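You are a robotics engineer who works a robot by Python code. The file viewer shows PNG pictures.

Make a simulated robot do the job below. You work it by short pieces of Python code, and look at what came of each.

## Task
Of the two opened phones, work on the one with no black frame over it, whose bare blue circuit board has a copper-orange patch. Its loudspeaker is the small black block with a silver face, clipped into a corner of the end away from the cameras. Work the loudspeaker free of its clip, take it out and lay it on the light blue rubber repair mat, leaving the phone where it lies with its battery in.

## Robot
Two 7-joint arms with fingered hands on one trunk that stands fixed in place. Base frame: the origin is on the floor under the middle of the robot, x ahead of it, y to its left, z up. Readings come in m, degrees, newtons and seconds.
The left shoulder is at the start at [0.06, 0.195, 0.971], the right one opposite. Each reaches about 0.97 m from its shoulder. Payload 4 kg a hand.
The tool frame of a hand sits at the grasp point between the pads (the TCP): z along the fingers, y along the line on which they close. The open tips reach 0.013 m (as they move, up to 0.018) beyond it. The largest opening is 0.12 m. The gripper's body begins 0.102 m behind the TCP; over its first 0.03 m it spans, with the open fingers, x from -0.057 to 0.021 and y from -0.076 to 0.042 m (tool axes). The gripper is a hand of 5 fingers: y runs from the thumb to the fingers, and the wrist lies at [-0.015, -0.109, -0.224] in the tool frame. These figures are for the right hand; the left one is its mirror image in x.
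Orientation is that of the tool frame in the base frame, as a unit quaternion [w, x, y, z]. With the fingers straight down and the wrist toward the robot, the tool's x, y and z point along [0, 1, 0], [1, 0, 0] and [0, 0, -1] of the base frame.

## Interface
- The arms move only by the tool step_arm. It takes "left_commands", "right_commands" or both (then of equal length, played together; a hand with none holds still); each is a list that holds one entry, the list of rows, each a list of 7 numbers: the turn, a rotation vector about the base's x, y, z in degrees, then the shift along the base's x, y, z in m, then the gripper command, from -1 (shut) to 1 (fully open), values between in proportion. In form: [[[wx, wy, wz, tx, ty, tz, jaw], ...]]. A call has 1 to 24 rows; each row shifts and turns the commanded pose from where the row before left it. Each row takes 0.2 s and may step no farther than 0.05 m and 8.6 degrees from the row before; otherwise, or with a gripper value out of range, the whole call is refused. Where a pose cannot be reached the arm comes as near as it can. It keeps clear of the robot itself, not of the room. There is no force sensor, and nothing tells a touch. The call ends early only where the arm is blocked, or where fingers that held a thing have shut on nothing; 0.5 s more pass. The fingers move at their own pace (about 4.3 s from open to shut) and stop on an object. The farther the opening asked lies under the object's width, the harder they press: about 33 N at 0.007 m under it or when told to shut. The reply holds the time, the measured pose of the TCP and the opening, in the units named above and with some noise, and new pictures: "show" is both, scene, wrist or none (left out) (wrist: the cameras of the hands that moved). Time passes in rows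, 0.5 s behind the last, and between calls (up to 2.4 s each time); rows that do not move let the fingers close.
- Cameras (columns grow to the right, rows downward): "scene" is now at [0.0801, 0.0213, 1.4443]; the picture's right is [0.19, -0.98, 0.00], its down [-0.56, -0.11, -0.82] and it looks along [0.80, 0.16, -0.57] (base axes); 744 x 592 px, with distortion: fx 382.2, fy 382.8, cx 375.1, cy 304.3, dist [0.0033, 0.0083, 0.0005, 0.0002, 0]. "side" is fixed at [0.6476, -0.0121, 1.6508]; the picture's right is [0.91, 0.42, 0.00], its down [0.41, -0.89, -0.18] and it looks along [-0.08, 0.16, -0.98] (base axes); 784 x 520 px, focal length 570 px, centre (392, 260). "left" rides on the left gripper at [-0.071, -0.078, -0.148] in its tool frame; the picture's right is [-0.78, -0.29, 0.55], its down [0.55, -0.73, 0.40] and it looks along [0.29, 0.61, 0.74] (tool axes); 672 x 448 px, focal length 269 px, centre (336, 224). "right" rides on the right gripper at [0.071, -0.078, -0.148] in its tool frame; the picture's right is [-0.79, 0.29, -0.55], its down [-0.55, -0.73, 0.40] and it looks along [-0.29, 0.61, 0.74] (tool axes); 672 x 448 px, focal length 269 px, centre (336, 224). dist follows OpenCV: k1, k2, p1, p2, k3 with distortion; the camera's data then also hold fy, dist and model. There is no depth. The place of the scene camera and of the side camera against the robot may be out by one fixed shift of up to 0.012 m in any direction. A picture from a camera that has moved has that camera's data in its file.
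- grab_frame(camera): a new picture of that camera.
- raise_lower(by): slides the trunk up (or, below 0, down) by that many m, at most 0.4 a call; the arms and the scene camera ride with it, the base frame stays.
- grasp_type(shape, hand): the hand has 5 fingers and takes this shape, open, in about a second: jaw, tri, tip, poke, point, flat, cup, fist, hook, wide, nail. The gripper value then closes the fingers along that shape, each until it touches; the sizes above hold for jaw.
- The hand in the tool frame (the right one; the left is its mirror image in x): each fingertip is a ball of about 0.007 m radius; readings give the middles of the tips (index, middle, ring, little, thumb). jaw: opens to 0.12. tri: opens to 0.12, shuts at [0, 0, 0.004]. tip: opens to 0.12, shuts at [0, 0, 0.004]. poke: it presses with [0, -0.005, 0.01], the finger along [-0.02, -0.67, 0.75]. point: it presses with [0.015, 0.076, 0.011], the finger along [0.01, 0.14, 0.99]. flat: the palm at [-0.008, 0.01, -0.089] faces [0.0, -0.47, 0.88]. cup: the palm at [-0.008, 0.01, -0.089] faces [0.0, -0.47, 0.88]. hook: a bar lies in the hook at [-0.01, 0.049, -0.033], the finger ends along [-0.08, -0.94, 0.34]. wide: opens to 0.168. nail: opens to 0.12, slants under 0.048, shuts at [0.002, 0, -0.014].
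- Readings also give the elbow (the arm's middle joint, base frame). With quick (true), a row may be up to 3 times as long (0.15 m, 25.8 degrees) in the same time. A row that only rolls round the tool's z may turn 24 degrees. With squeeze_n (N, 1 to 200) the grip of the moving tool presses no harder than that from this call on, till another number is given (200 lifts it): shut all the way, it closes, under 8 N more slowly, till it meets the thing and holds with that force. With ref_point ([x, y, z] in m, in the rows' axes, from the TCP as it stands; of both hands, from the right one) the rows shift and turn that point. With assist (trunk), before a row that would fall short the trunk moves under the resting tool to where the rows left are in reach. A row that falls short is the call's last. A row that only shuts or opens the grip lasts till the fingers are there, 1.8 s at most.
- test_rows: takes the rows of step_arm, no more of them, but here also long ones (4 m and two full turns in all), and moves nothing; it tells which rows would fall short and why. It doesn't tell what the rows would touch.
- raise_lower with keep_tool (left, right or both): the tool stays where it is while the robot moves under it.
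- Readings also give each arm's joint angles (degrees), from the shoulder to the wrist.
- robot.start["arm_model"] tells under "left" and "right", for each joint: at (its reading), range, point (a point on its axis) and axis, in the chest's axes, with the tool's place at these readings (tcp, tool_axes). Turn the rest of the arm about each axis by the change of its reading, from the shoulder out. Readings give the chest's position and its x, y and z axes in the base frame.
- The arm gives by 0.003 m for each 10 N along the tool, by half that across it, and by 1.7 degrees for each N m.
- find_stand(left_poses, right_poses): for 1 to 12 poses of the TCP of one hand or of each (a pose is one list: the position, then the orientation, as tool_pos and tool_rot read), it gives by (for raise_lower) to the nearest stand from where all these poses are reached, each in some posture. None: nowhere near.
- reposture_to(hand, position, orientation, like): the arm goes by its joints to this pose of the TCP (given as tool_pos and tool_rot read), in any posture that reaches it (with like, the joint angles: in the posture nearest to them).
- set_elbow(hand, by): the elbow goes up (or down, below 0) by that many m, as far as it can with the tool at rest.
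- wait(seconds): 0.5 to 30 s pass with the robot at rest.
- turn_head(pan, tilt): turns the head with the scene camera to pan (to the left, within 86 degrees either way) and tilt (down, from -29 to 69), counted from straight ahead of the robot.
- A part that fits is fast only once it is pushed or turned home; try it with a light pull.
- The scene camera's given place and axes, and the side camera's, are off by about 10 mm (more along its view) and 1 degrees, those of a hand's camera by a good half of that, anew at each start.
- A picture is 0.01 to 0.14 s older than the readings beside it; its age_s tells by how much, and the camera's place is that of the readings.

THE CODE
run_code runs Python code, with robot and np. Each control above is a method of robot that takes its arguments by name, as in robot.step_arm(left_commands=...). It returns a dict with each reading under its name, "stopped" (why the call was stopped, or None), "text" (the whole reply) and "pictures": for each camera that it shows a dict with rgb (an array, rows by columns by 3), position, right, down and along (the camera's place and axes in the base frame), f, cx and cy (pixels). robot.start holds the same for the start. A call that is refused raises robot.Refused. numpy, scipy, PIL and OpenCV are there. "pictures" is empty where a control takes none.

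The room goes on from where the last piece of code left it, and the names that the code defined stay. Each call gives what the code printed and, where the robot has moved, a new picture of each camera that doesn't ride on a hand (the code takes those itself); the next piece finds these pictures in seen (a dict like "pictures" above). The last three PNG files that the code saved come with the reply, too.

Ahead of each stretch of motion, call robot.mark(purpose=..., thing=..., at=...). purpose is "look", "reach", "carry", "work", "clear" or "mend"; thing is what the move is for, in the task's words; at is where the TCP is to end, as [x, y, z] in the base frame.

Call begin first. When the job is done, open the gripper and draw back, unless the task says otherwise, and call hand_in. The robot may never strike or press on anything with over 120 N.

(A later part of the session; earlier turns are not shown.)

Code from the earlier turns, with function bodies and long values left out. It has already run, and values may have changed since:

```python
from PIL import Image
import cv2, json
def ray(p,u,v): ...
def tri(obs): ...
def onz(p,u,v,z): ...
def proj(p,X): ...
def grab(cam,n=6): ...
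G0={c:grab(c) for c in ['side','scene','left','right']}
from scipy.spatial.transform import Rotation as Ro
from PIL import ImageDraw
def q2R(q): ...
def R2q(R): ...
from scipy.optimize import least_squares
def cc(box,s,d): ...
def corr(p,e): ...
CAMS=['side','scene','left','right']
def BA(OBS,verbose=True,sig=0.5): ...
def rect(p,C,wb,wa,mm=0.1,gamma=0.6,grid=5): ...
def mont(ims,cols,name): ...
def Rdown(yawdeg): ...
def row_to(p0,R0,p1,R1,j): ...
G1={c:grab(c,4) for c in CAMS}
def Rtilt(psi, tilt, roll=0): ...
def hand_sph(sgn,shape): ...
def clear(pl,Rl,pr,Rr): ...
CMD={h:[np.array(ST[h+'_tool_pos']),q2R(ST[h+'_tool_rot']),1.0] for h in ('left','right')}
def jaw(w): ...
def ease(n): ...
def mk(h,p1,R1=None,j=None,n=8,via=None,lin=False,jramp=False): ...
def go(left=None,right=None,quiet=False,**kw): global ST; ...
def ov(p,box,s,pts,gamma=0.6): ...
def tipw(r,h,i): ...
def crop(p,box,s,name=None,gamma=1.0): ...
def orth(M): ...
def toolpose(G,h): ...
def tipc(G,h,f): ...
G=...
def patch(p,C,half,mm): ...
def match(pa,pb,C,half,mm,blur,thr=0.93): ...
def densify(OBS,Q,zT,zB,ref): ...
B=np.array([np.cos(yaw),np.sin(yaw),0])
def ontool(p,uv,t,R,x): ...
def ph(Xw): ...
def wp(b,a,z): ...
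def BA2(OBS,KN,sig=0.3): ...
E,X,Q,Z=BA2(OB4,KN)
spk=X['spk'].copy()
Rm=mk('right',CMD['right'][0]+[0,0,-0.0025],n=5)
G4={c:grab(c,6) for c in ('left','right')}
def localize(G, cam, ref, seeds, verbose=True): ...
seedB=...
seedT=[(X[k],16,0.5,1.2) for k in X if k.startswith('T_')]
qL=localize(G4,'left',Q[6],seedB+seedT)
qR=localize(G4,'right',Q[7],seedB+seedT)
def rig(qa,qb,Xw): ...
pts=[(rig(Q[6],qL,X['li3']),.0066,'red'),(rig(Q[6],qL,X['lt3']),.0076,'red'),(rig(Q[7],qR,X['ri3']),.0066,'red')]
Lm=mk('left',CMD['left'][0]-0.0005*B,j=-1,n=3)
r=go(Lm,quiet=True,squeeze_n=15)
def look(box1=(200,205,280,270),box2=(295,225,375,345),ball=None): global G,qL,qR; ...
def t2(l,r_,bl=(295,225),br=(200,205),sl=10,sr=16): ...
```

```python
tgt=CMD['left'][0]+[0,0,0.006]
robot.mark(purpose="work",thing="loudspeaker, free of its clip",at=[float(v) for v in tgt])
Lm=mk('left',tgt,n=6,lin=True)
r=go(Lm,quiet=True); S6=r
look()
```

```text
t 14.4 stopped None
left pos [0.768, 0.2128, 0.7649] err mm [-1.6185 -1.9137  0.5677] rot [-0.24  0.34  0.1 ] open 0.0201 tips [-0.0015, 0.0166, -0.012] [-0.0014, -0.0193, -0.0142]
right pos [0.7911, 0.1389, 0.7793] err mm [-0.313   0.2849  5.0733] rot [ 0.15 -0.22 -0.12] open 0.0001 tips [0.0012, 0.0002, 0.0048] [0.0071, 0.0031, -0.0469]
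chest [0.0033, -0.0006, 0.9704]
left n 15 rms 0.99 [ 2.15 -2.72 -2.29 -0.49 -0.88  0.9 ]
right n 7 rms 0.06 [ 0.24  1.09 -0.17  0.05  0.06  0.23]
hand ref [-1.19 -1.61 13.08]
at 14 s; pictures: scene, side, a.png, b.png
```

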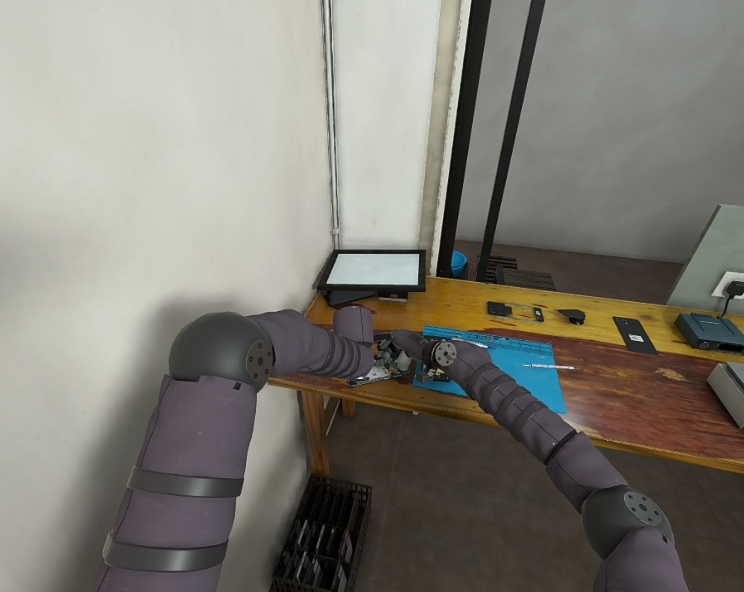

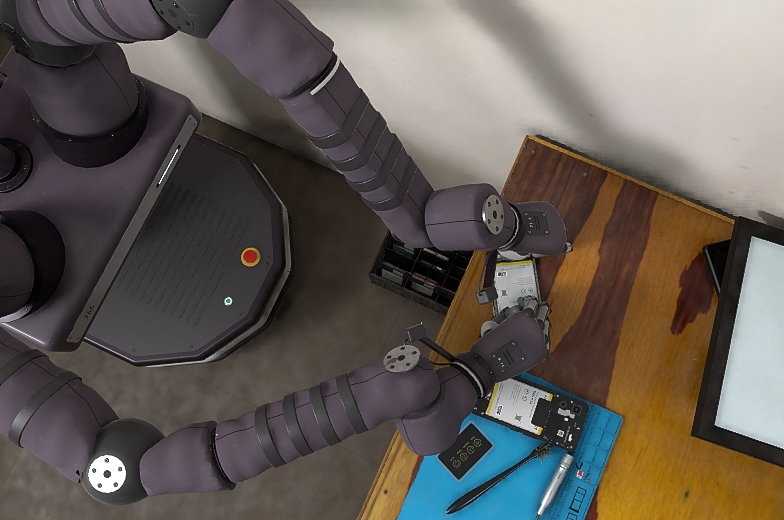

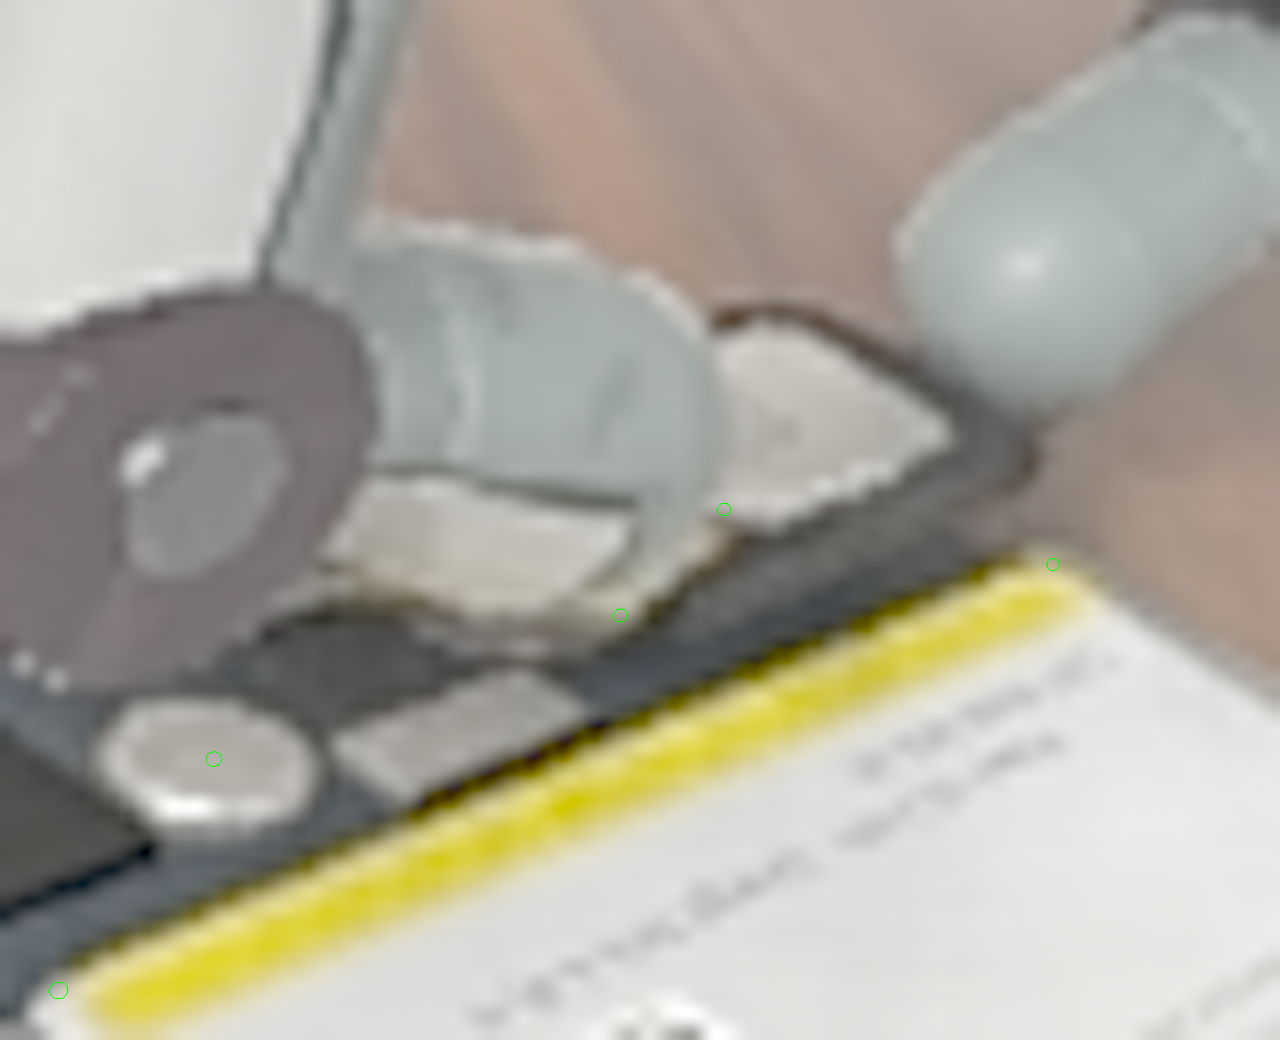

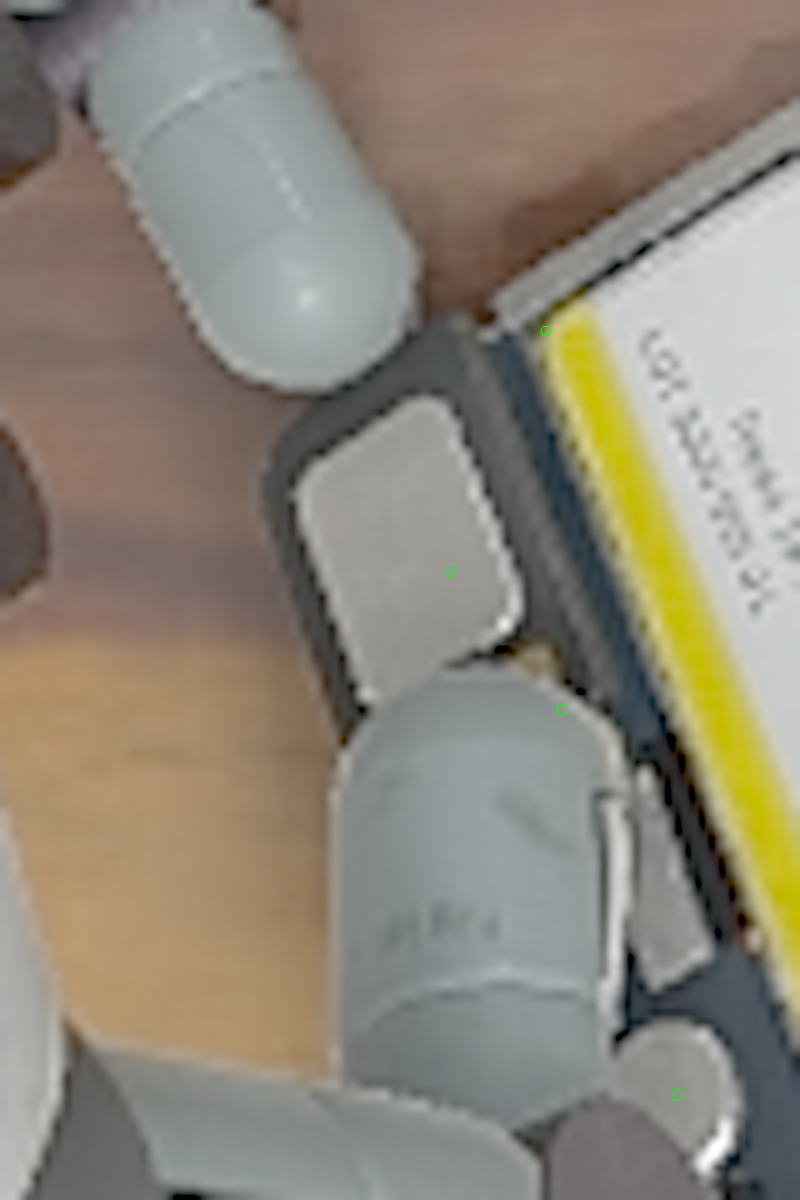

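```python
def rectxy(p,z,xr,yr,mm=0.4,gamma=0.8):
    xs=np.arange(xr[1],xr[0],-mm/1000);ys=np.arange(yr[1],yr[0],-mm/1000)
    yy,xx=np.meshgrid(ys,xs);Xw=np.stack([xx,yy,np.full_like(xx,z)],-1)
    uv=proj(p,Xw.reshape(-1,3)).reshape(*xx.shape,2).astype(np.float32)-0.5
    a=cv2.remap(p['rgbf'].astype(np.float32),uv[...,0],uv[...,1],cv2.INTER_CUBIC).clip(0,255)
    im=Image.fromarray((255*(a/255)**gamma).astype(np.uint8));d=ImageDraw.Draw(im)
    f=lambda x,y:((yr[1]-y)*1000/mm,(xr[1]-x)*1000/mm)
    for x in np.arange(0.7,1.05,0.05):
        for y in np.arange(-0.35,0.3,0.05):
            u,v=f(x,y);d.ellipse([u-2,v-2,u+2,v+2],fill='red');d.text((u+3,v),'%.2f,%.2f'%(x,y),fill='red')
    for rad in (0.80,0.825):
        d.line([f(0.062+rad*np.cos(t),0.194+rad*np.sin(t)) for t in np.linspace(-0.7,0,50)],fill='yellow')
    return im
mont([rectxy(corr(G1[c],E[c]),0.7625,(0.72,0.97),(-0.33,0.08)) for c in ('right','side')],1,'a.png')
print('face corners',t2((440,388),(960,435)),t2((290,478),(780,312)),t2((533,622),(775,535)))
print('index',t2((305,283),(1025,272)),'thumb',t2((478,815),(540,420)))
```

```text
face corners (array([ 8.09, -6.07,  5.66]), np.float64(0.02)) (array([8.38, 5.82, 5.95]), np.float64(0.06)) (array([-8.73, -7.75,  6.08]), np.float64(0.65))
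index (array([16.87, -1.69, 10.55]), np.float64(0.23)) thumb (array([-20.1 ,  -3.03,  12.04]), np.float64(0.11))
at 14 s; pictures: a.png
```

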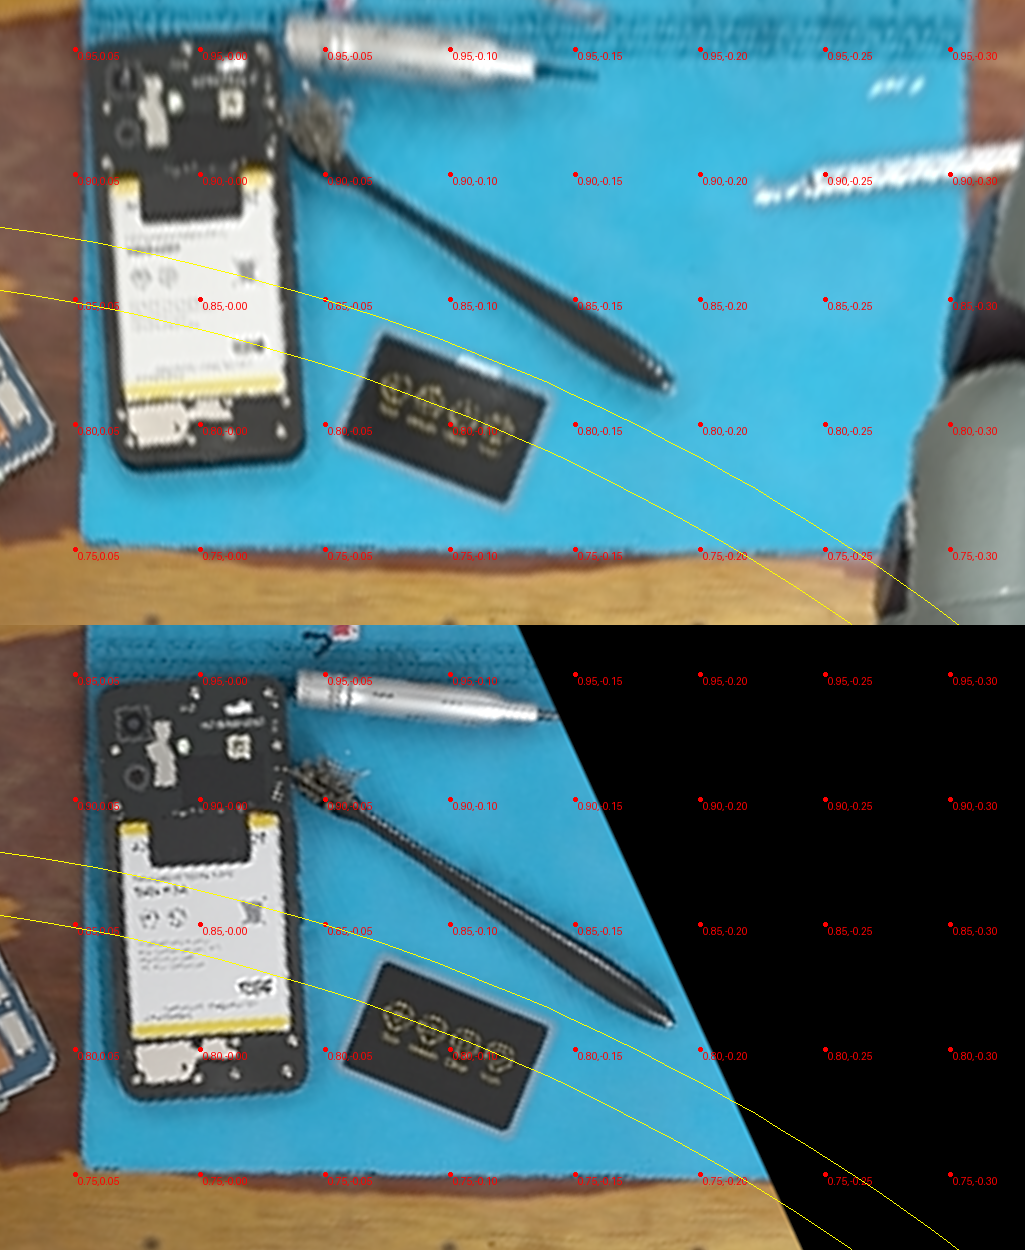

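```python
RP=Rtilt(-33,1.5); p0=CMD['left'][0]; zg=p0[2]-0.006
pP=np.array([0.778,-0.163,zg+0.007])
Lm=mk('left',pP,RP,n=20,via=[p0+[0,0,0.09],pP+[-0.02,0.01,0.08]])
pr0=CMD['right'][0]; pR=np.array([0.63,-0.38,0.89])
Rm=mk('right',pR,Rtilt(35,25,5),n=20,via=[pr0+[0,0,0.09],pR+[0.03,0.03,0.0]])
print(np.linalg.norm(np.array(Lm[0])[:,3:6],axis=1).max(),np.linalg.norm(np.array(Rm[0])[:,3:6],axis=1).max(),np.array(Lm[0])[:3,3:6],np.array(Rm[0])[:3,3:6])
a,Ra=CMD['left'][:2];b,Rb=CMD['right'][:2];cl=[]
for l,r_ in zip(Lm[0],Rm[0]):
    a=a+l[3:6];b=b+r_[3:6];Ra=Ro.from_rotvec(l[:3],degrees=True).as_matrix()@Ra;Rb=Ro.from_rotvec(r_[:3],degrees=True).as_matrix()@Rb;cl.append(clear(a,Ra,b,Rb))
print(np.array(cl))
print(robot.test_rows(left_commands=[Lm[0]+[[0,0,0,0,0,-0.009,-1]]],right_commands=[Rm[0]+[[0,0,0,0,0,0,1]]])['text'])
print(robot.test_rows(left_commands=[Lm[0]+[[0,0,0,0.009,-0.0045,0,-1]]*4],right_commands=[Rm[0]+[[0,0,0,0,0,0,1]]*4])['text'])
```

```text
0.036834351953180355 0.05235078978878368 [[-0.     -0.0005  0.0059]
 [-0.0001 -0.0025  0.0077]
 [-0.0002 -0.0058  0.0088]] [[-0.0002 -0.0007  0.0059]
 [-0.0009 -0.0033  0.0079]
 [-0.0021 -0.0077  0.0094]]
[0.0372 0.0386 0.04   0.0412 0.0424 0.0436 0.045  0.0468 0.0506 0.058
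 0.0692 0.0818 0.093  0.1045 0.1166 0.1282 0.1386 0.1474 0.1543 0.1591]
every row is in reach
left fingertips at the last pose, as now bent (base frame): [[0.79, -0.174, 0.769], [0.775, -0.154, 0.826], [0.783, -0.14, 0.834], [0.789, -0.128, 0.84], [0.759, -0.156, 0.77]]
right fingertips at the last pose, as now bent (base frame): [[0.63, -0.377, 0.885], [0.612, -0.407, 0.936], [0.614, -0.424, 0.942], [0.62, -0.438, 0.948], [0.614, -0.387, 0.934]]
left hand would fall short: row 24 (row 24: the arm is stretched; short by 0.008 m and 0.0 degrees; no clear posture reaches the last pose from here; with assist the robot looks for a place from which the rows are in reach)
left fingertips at the last pose, as now bent (base frame): [[0.826, -0.192, 0.778], [0.811, -0.172, 0.835], [0.819, -0.158, 0.843], [0.825, -0.146, 0.849], [0.795, -0.174, 0.779]]
right fingertips at the last pose, as now bent (base frame): [[0.63, -0.377, 0.885], [0.612, -0.407, 0.936], [0.614, -0.424, 0.942], [0.62, -0.438, 0.948], [0.614, -0.387, 0.934]]
at 14 s; pictures: scene, side
```

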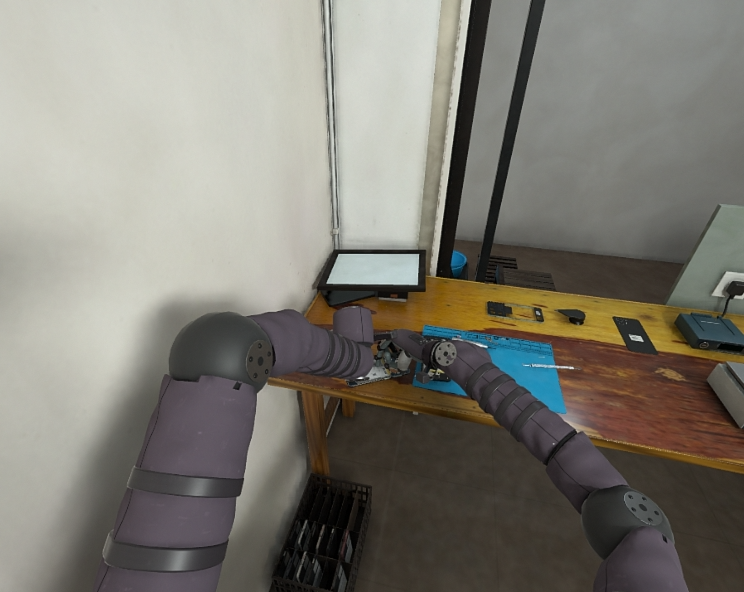

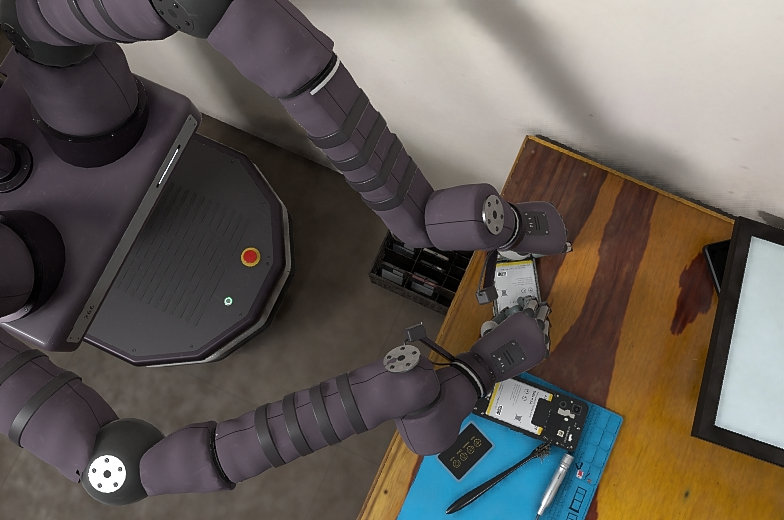

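```python
pP=np.array([0.781,-0.167,zg+0.008])
Lm=mk('left',pP,RP,n=22,via=[p0+[0,0,0.09],pP+[-0.01,0.005,0.08]])
Rm=mk('right',pR,Rtilt(35,25,5),n=22,via=[pr0+[0,0,0.10],pR+[0.03,0.03,0.0]])
robot.mark(purpose="carry",thing="loudspeaker, to the light blue repair mat",at=[0.781,-0.167,float(zg)])
r=go(Lm,Rm); S7=r
G7={c:grab(c,6) for c in CAMS}
crop(G7['left'],(0,0,672,448),2,'a.png',0.8);crop(G7['right'],(0,0,672,448),2,'b.png',0.8)
```

```text
t 20.2 stopped None
left pos [0.7794, -0.1698, 0.768] err mm [-1.6    -2.8     1.6677] rot [-0.17  0.2   0.13] open 0.0201 tips [-0.0015, 0.0166, -0.012] [-0.0014, -0.0193, -0.0142]
   elbow [0.3937, 0.1107, 1.0617] q [-15.4, 75.5, 27.6, 53.9, -65.0, 34.9, 26.7]
right pos [0.6285, -0.3796, 0.888] err mm [-1.5  0.4 -2. ] rot [ 0.34  0.25 -0.08] open 0.0001 tips [0.0006, -0.0009, 0.0039] [0.0071, 0.0031, -0.0469]
   elbow [0.1183, -0.5343, 1.0442] q [85.8, 58.6, 95.4, 103.6, -47.9, 36.8, -27.6]
chest [0.0024, -0.002, 0.9707]
at 20 s; pictures: scene, side, a.png, b.png
```

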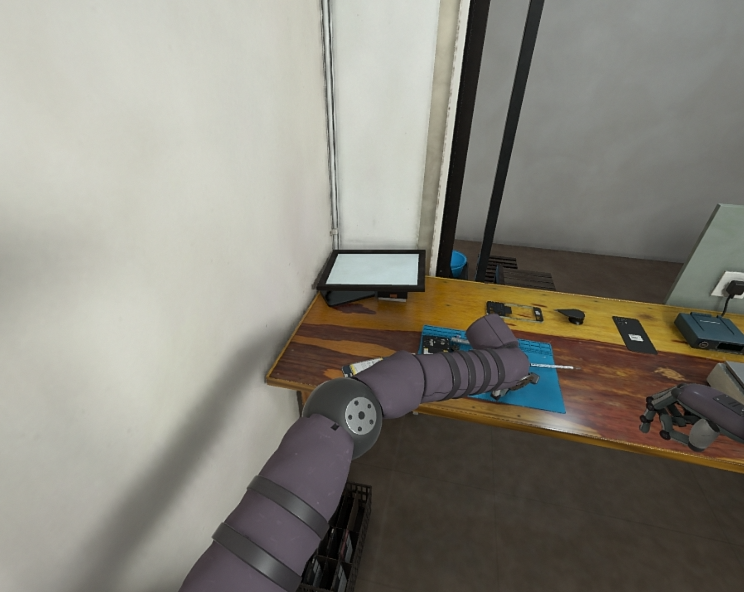

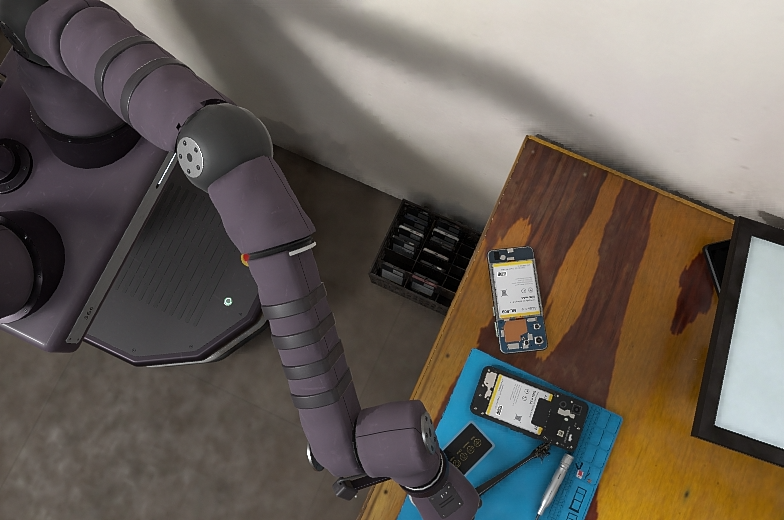

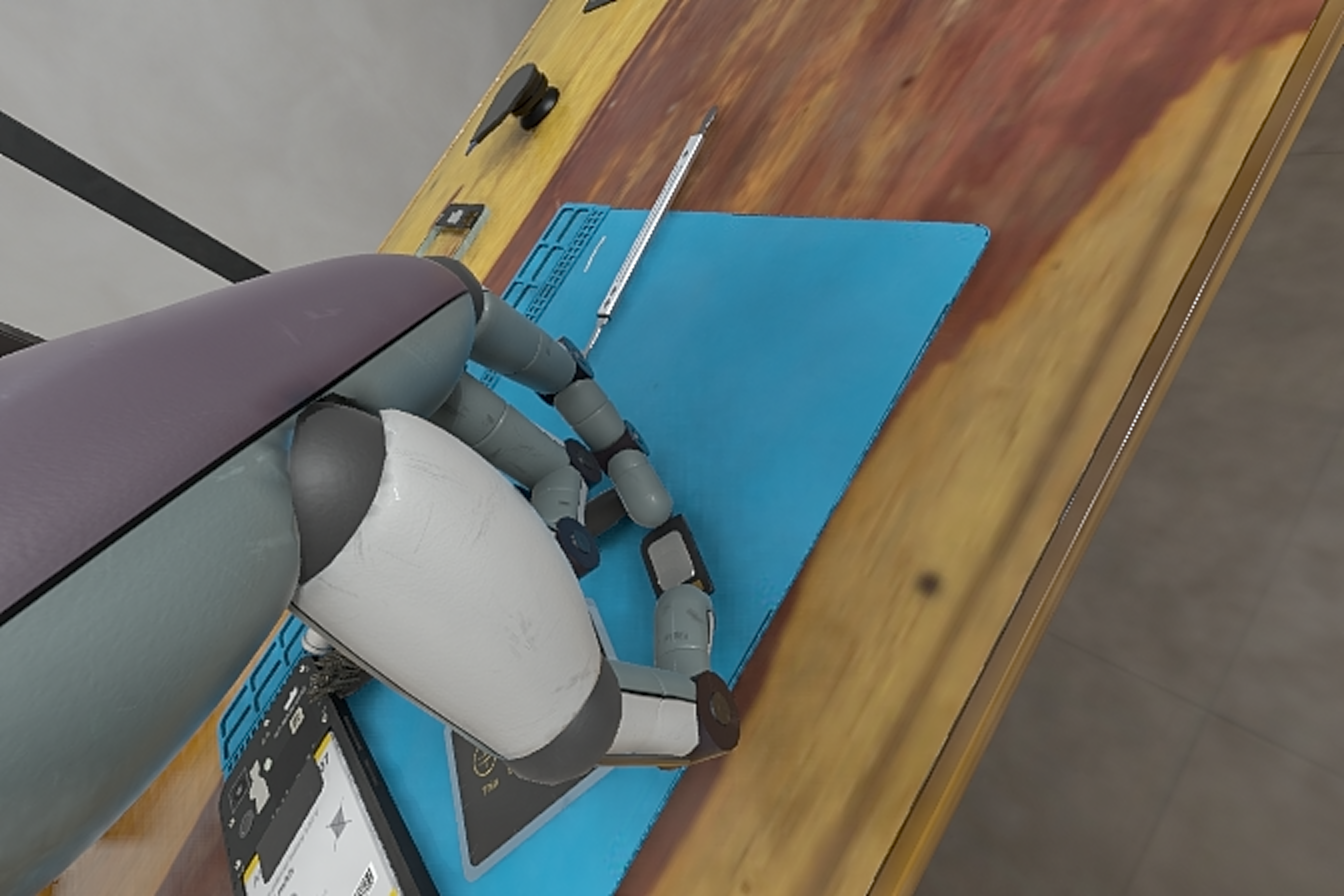

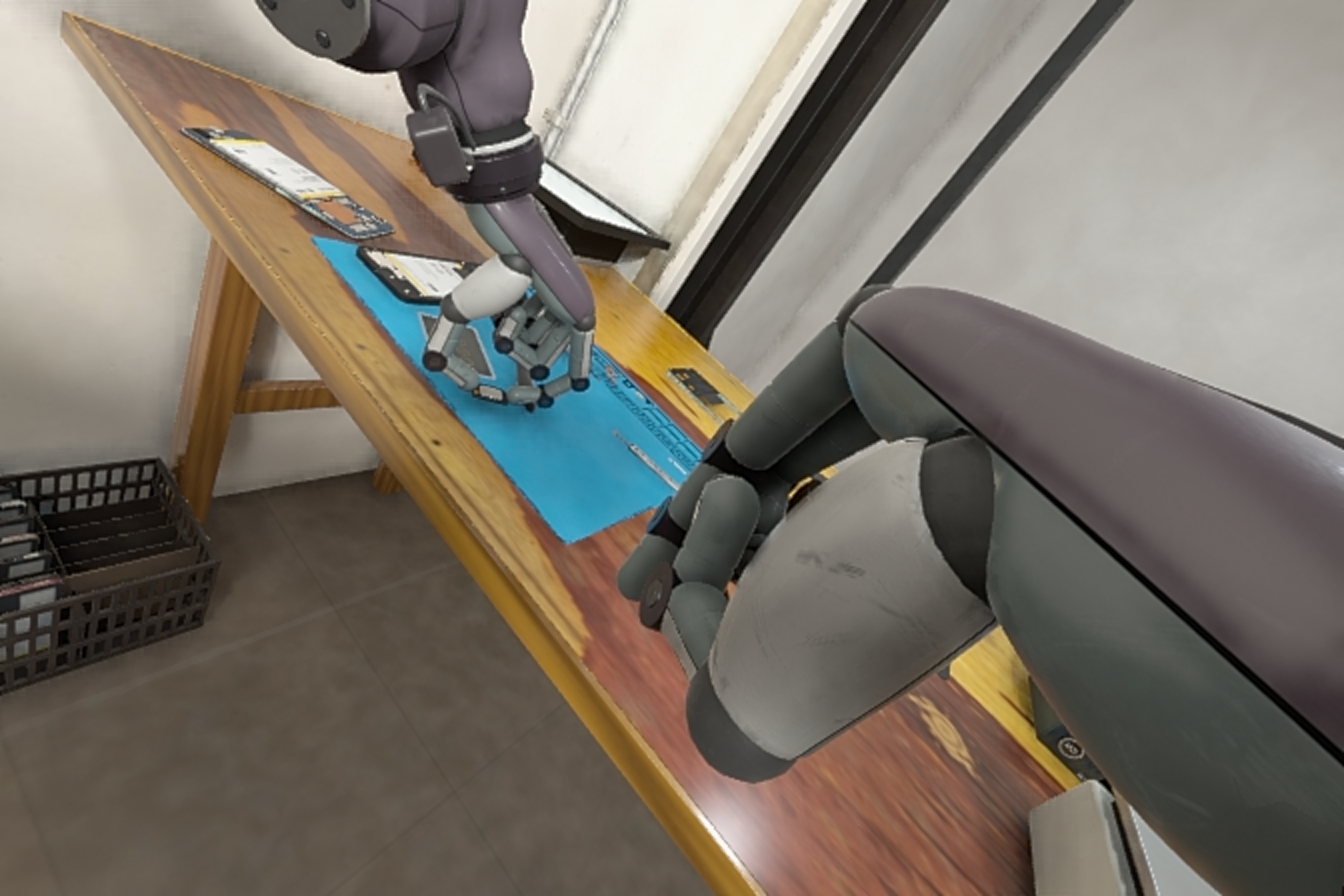

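```python
lc=corr(G7['left'],E['left']);rc=corr(G7['right'],E['right'])
for n,(l,r_) in dict(spk=((671,560),(490,393)),knot=((929,583),(436,442)),matc=((992,224),(567,544)),card=((591,597),(496,378)),card1=((468,884),(417,311))).items():
    print(n,tri([(lc,l[0]/2,l[1]/2),(rc,r_[0]/2,r_[1]/2)]))
print('by hand',rig(qL,lc,wp(0,-0.5,5.9)))
crop(G7['right'],(200,150,310,235),12,'a.png',0.6)
```

```text
spk (array([ 0.7787, -0.1698,  0.775 ]), [np.float64(3.825800927066863e-05), np.float64(3.8258009270676625e-05)])
knot (array([ 0.7181, -0.1995,  0.7623]), [np.float64(0.00023961575623455904), np.float64(0.00023961575623462526)])
matc (array([ 0.7486, -0.3039,  0.763 ]), [np.float64(0.0005181679166510098), np.float64(0.0005181679166507705)])
card (array([ 0.8073, -0.1437,  0.7668]), [np.float64(0.0009103055007374228), np.float64(0.0009103055007376421)])
card1 (array([ 0.7888, -0.0561,  0.7674]), [np.float64(1.5067691197153e-05), np.float64(1.506769119708886e-05)])
by hand [ 0.7809 -0.1698  0.7725]
at 20 s; pictures: a.png
```

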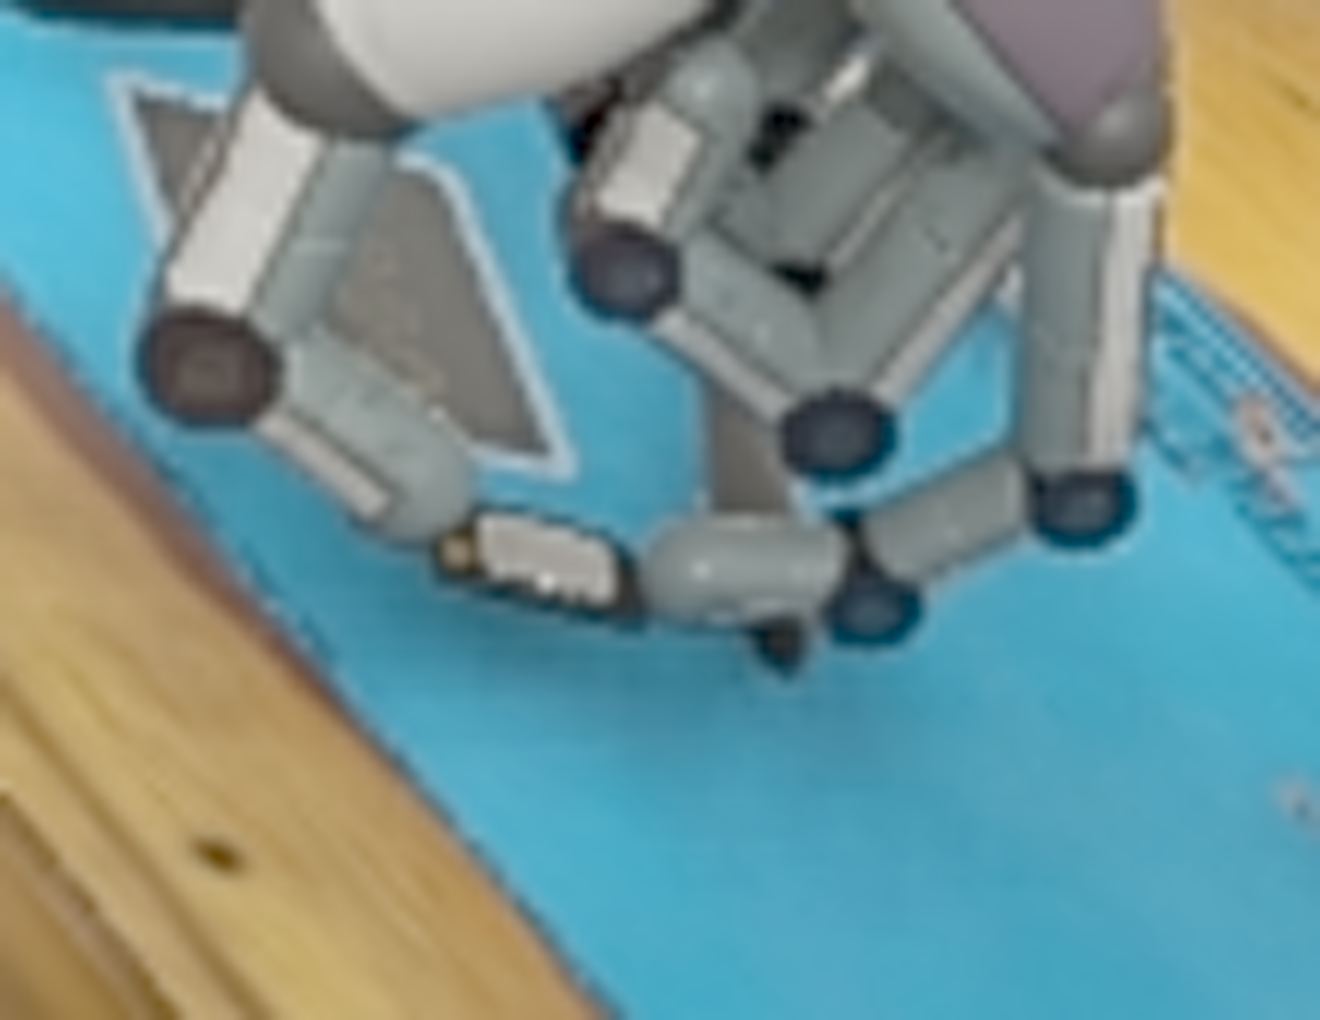

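```python
Lm=mk('left',CMD['left'][0]+[-0.003,0.001,-0.008],n=4)
r=go(Lm,quiet=True); S8=r
G8={c:grab(c,6) for c in ('left','right')}
crop(G8['right'],(200,150,310,235),10,'a.png',0.6);mont([crop(G7['left'],(280,215,480,365),4,None,0.6),crop(G8['left'],(280,215,480,365),4,None,0.6)],2,'b.png')
```

```text
t 21.3 stopped None
left pos [0.7763, -0.1685, 0.7592] err mm [-1.7    -2.5     0.8677] rot [-0.17 -0.06  0.13] open 0.0201 tips [-0.0015, 0.0166, -0.012] [-0.0014, -0.0193, -0.0142]
right pos [0.6284, -0.3797, 0.8879] err mm [-1.6  0.3 -2.1] rot [ 0.34  0.25 -0.08] open 0.0001 tips [0.0006, -0.0009, 0.0039] [0.0071, 0.0031, -0.0469]
chest [0.0024, -0.002, 0.9707]
at 21 s; pictures: scene, side, a.png, b.png
```

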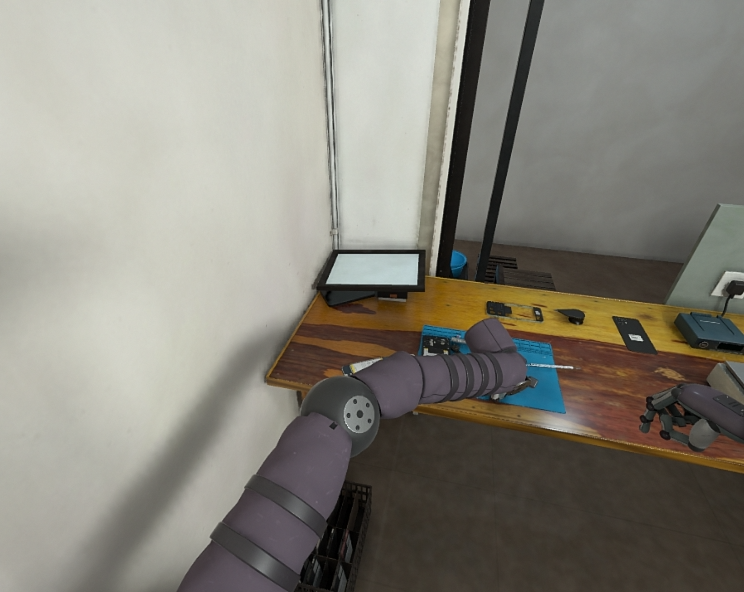

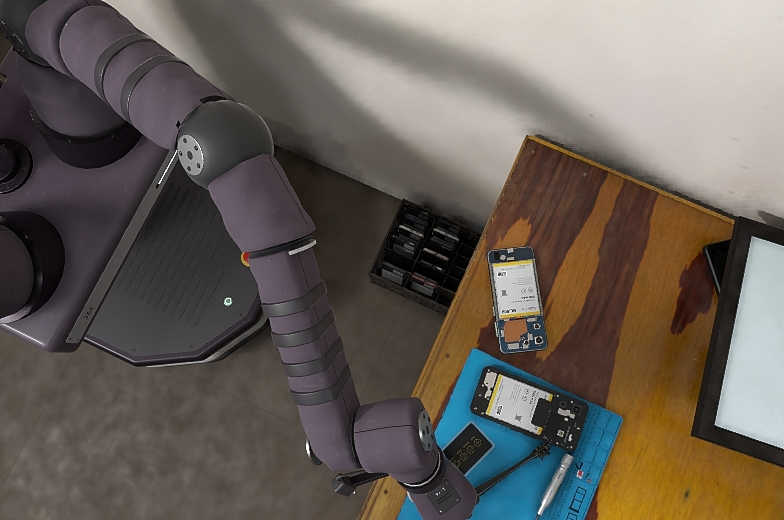

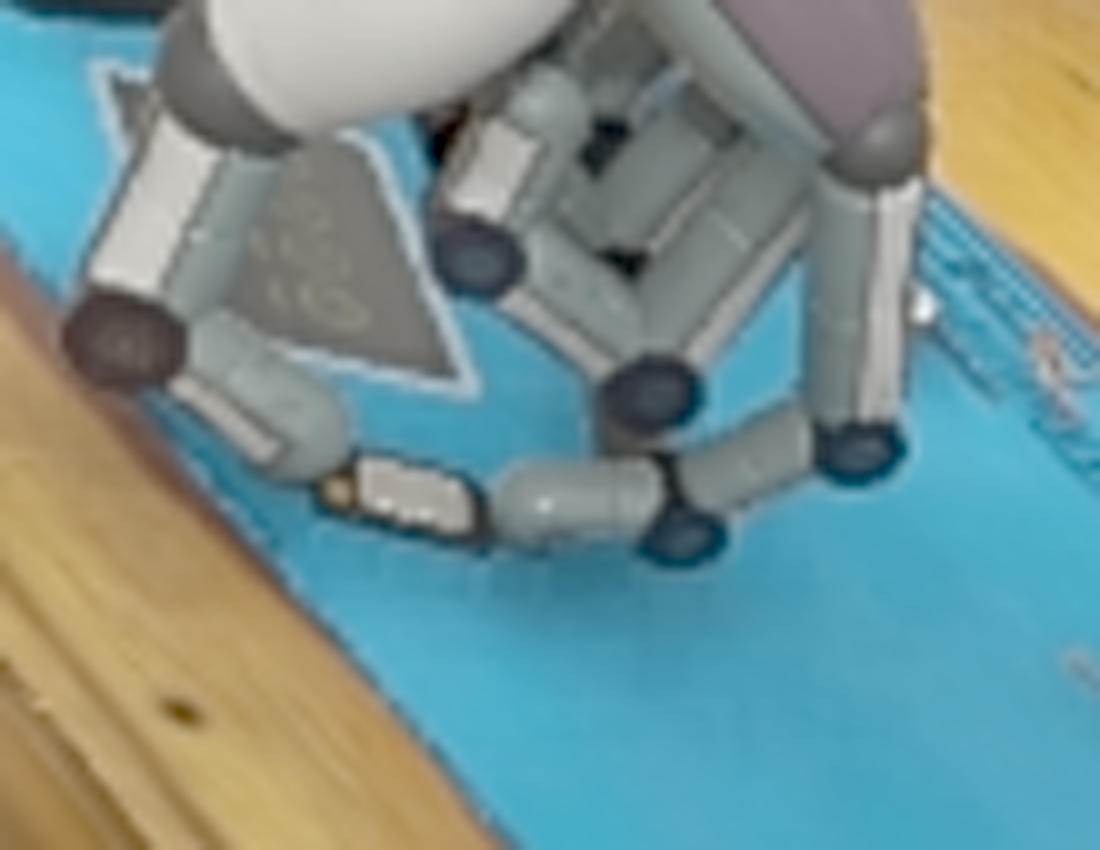

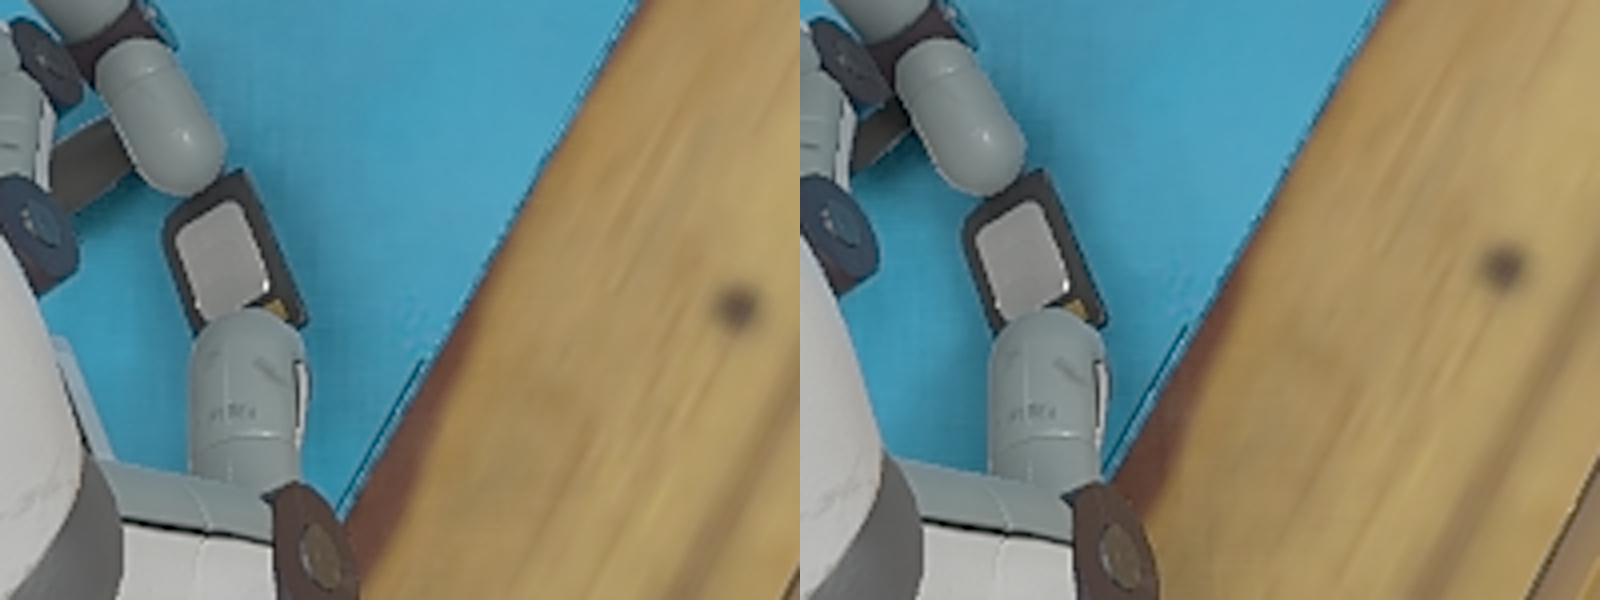

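```python
lc=corr(G8['left'],E['left']);rc=corr(G8['right'],E['right'])
print(tri([(lc,335.5,280),(rc,241.5,199.2)]),tri([(lc,455.5,282),(rc,218.1,220.9)]))
lc7=corr(G7['left'],E['left']);rc7=corr(G7['right'],E['right'])
print(tri([(lc7,335.5,280),(rc7,200+547/12,150+557/12)]),tri([(lc7,280+737/4,215+307/4),(rc7,200+217/12,150+852/12)]))
```

```text
(array([ 0.7778, -0.1673,  0.7673]), [np.float64(8.878123488476213e-05), np.float64(8.878123488480598e-05)]) (array([ 0.7197, -0.1986,  0.7611]), [np.float64(4.925211366835034e-05), np.float64(4.925211366818229e-05)])
(array([ 0.7791, -0.17  ,  0.7752]), [np.float64(0.00046351393732857585), np.float64(0.0004635139373286401)]) (array([ 0.7182, -0.1994,  0.7622]), [np.float64(0.00031660126044596055), np.float64(0.0003166012604458411)])
at 21 s; pictures: none, as the robot has not moved
```

```python
pE=np.array([0.64,-0.02,0.92])
robot.mark(purpose="clear",thing="loudspeaker",at=[float(v) for v in pE])
p0=CMD['left'][0]; j1=jaw(0.031)
rows,end=mk('left',pE,Rtilt(-20,0),1,n=12,via=[p0+[0,0,0.10]])
for i,row in enumerate(rows): row[6]=j1 if i<3 else 1.0
rows=[[0,0,0,0,0,0,j1]]*3+rows
r=go((rows,end)); S9=r
G9={c:grab(c,6) for c in CAMS}
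mont([rectxy(corr(g[c],E[c]),0.7625,(0.70,0.97),(-0.32,0.25),mm=0.7) for c in ('side','right') for g in (G1,G9)],2,'a.png')
crop(G9['left'],(0,0,672,448),2,'b.png',0.8)
mont([crop(G0['side'],(470,230,570,370),5,None,0.7),crop(G9['side'],(470,230,570,370),5,None,0.7),crop(G9['right'],(215,165,265,235),10,None,0.7)],3,'c.png')
```

```text
t 25.6 stopped None
left pos [0.6382, -0.022, 0.9197] err mm [-1.8 -2.  -0.3] rot [0.03 0.16 0.05] open 0.1134 tips [0.0, 0.0677, 0.0046] [-0.0009, -0.0666, 0.0019]
   elbow [0.2609, 0.2429, 1.2578] q [-11.5, 30.2, 20.0, 105.5, -65.2, 32.0, 53.6]
right pos [0.6286, -0.3797, 0.8878] err mm [-1.4  0.3 -2.2] rot [ 0.34  0.25 -0.08] open 0.0001 tips [0.0006, -0.0009, 0.0039] [0.0071, 0.0031, -0.0469]
   elbow [0.1203, -0.5381, 1.0411] q [85.7, 59.4, 95.9, 103.6, -49.2, 37.4, -26.8]
chest [0.0026, -0.0026, 0.9707]
at 39 s; pictures: scene, side, a.png, b.png, c.png
```

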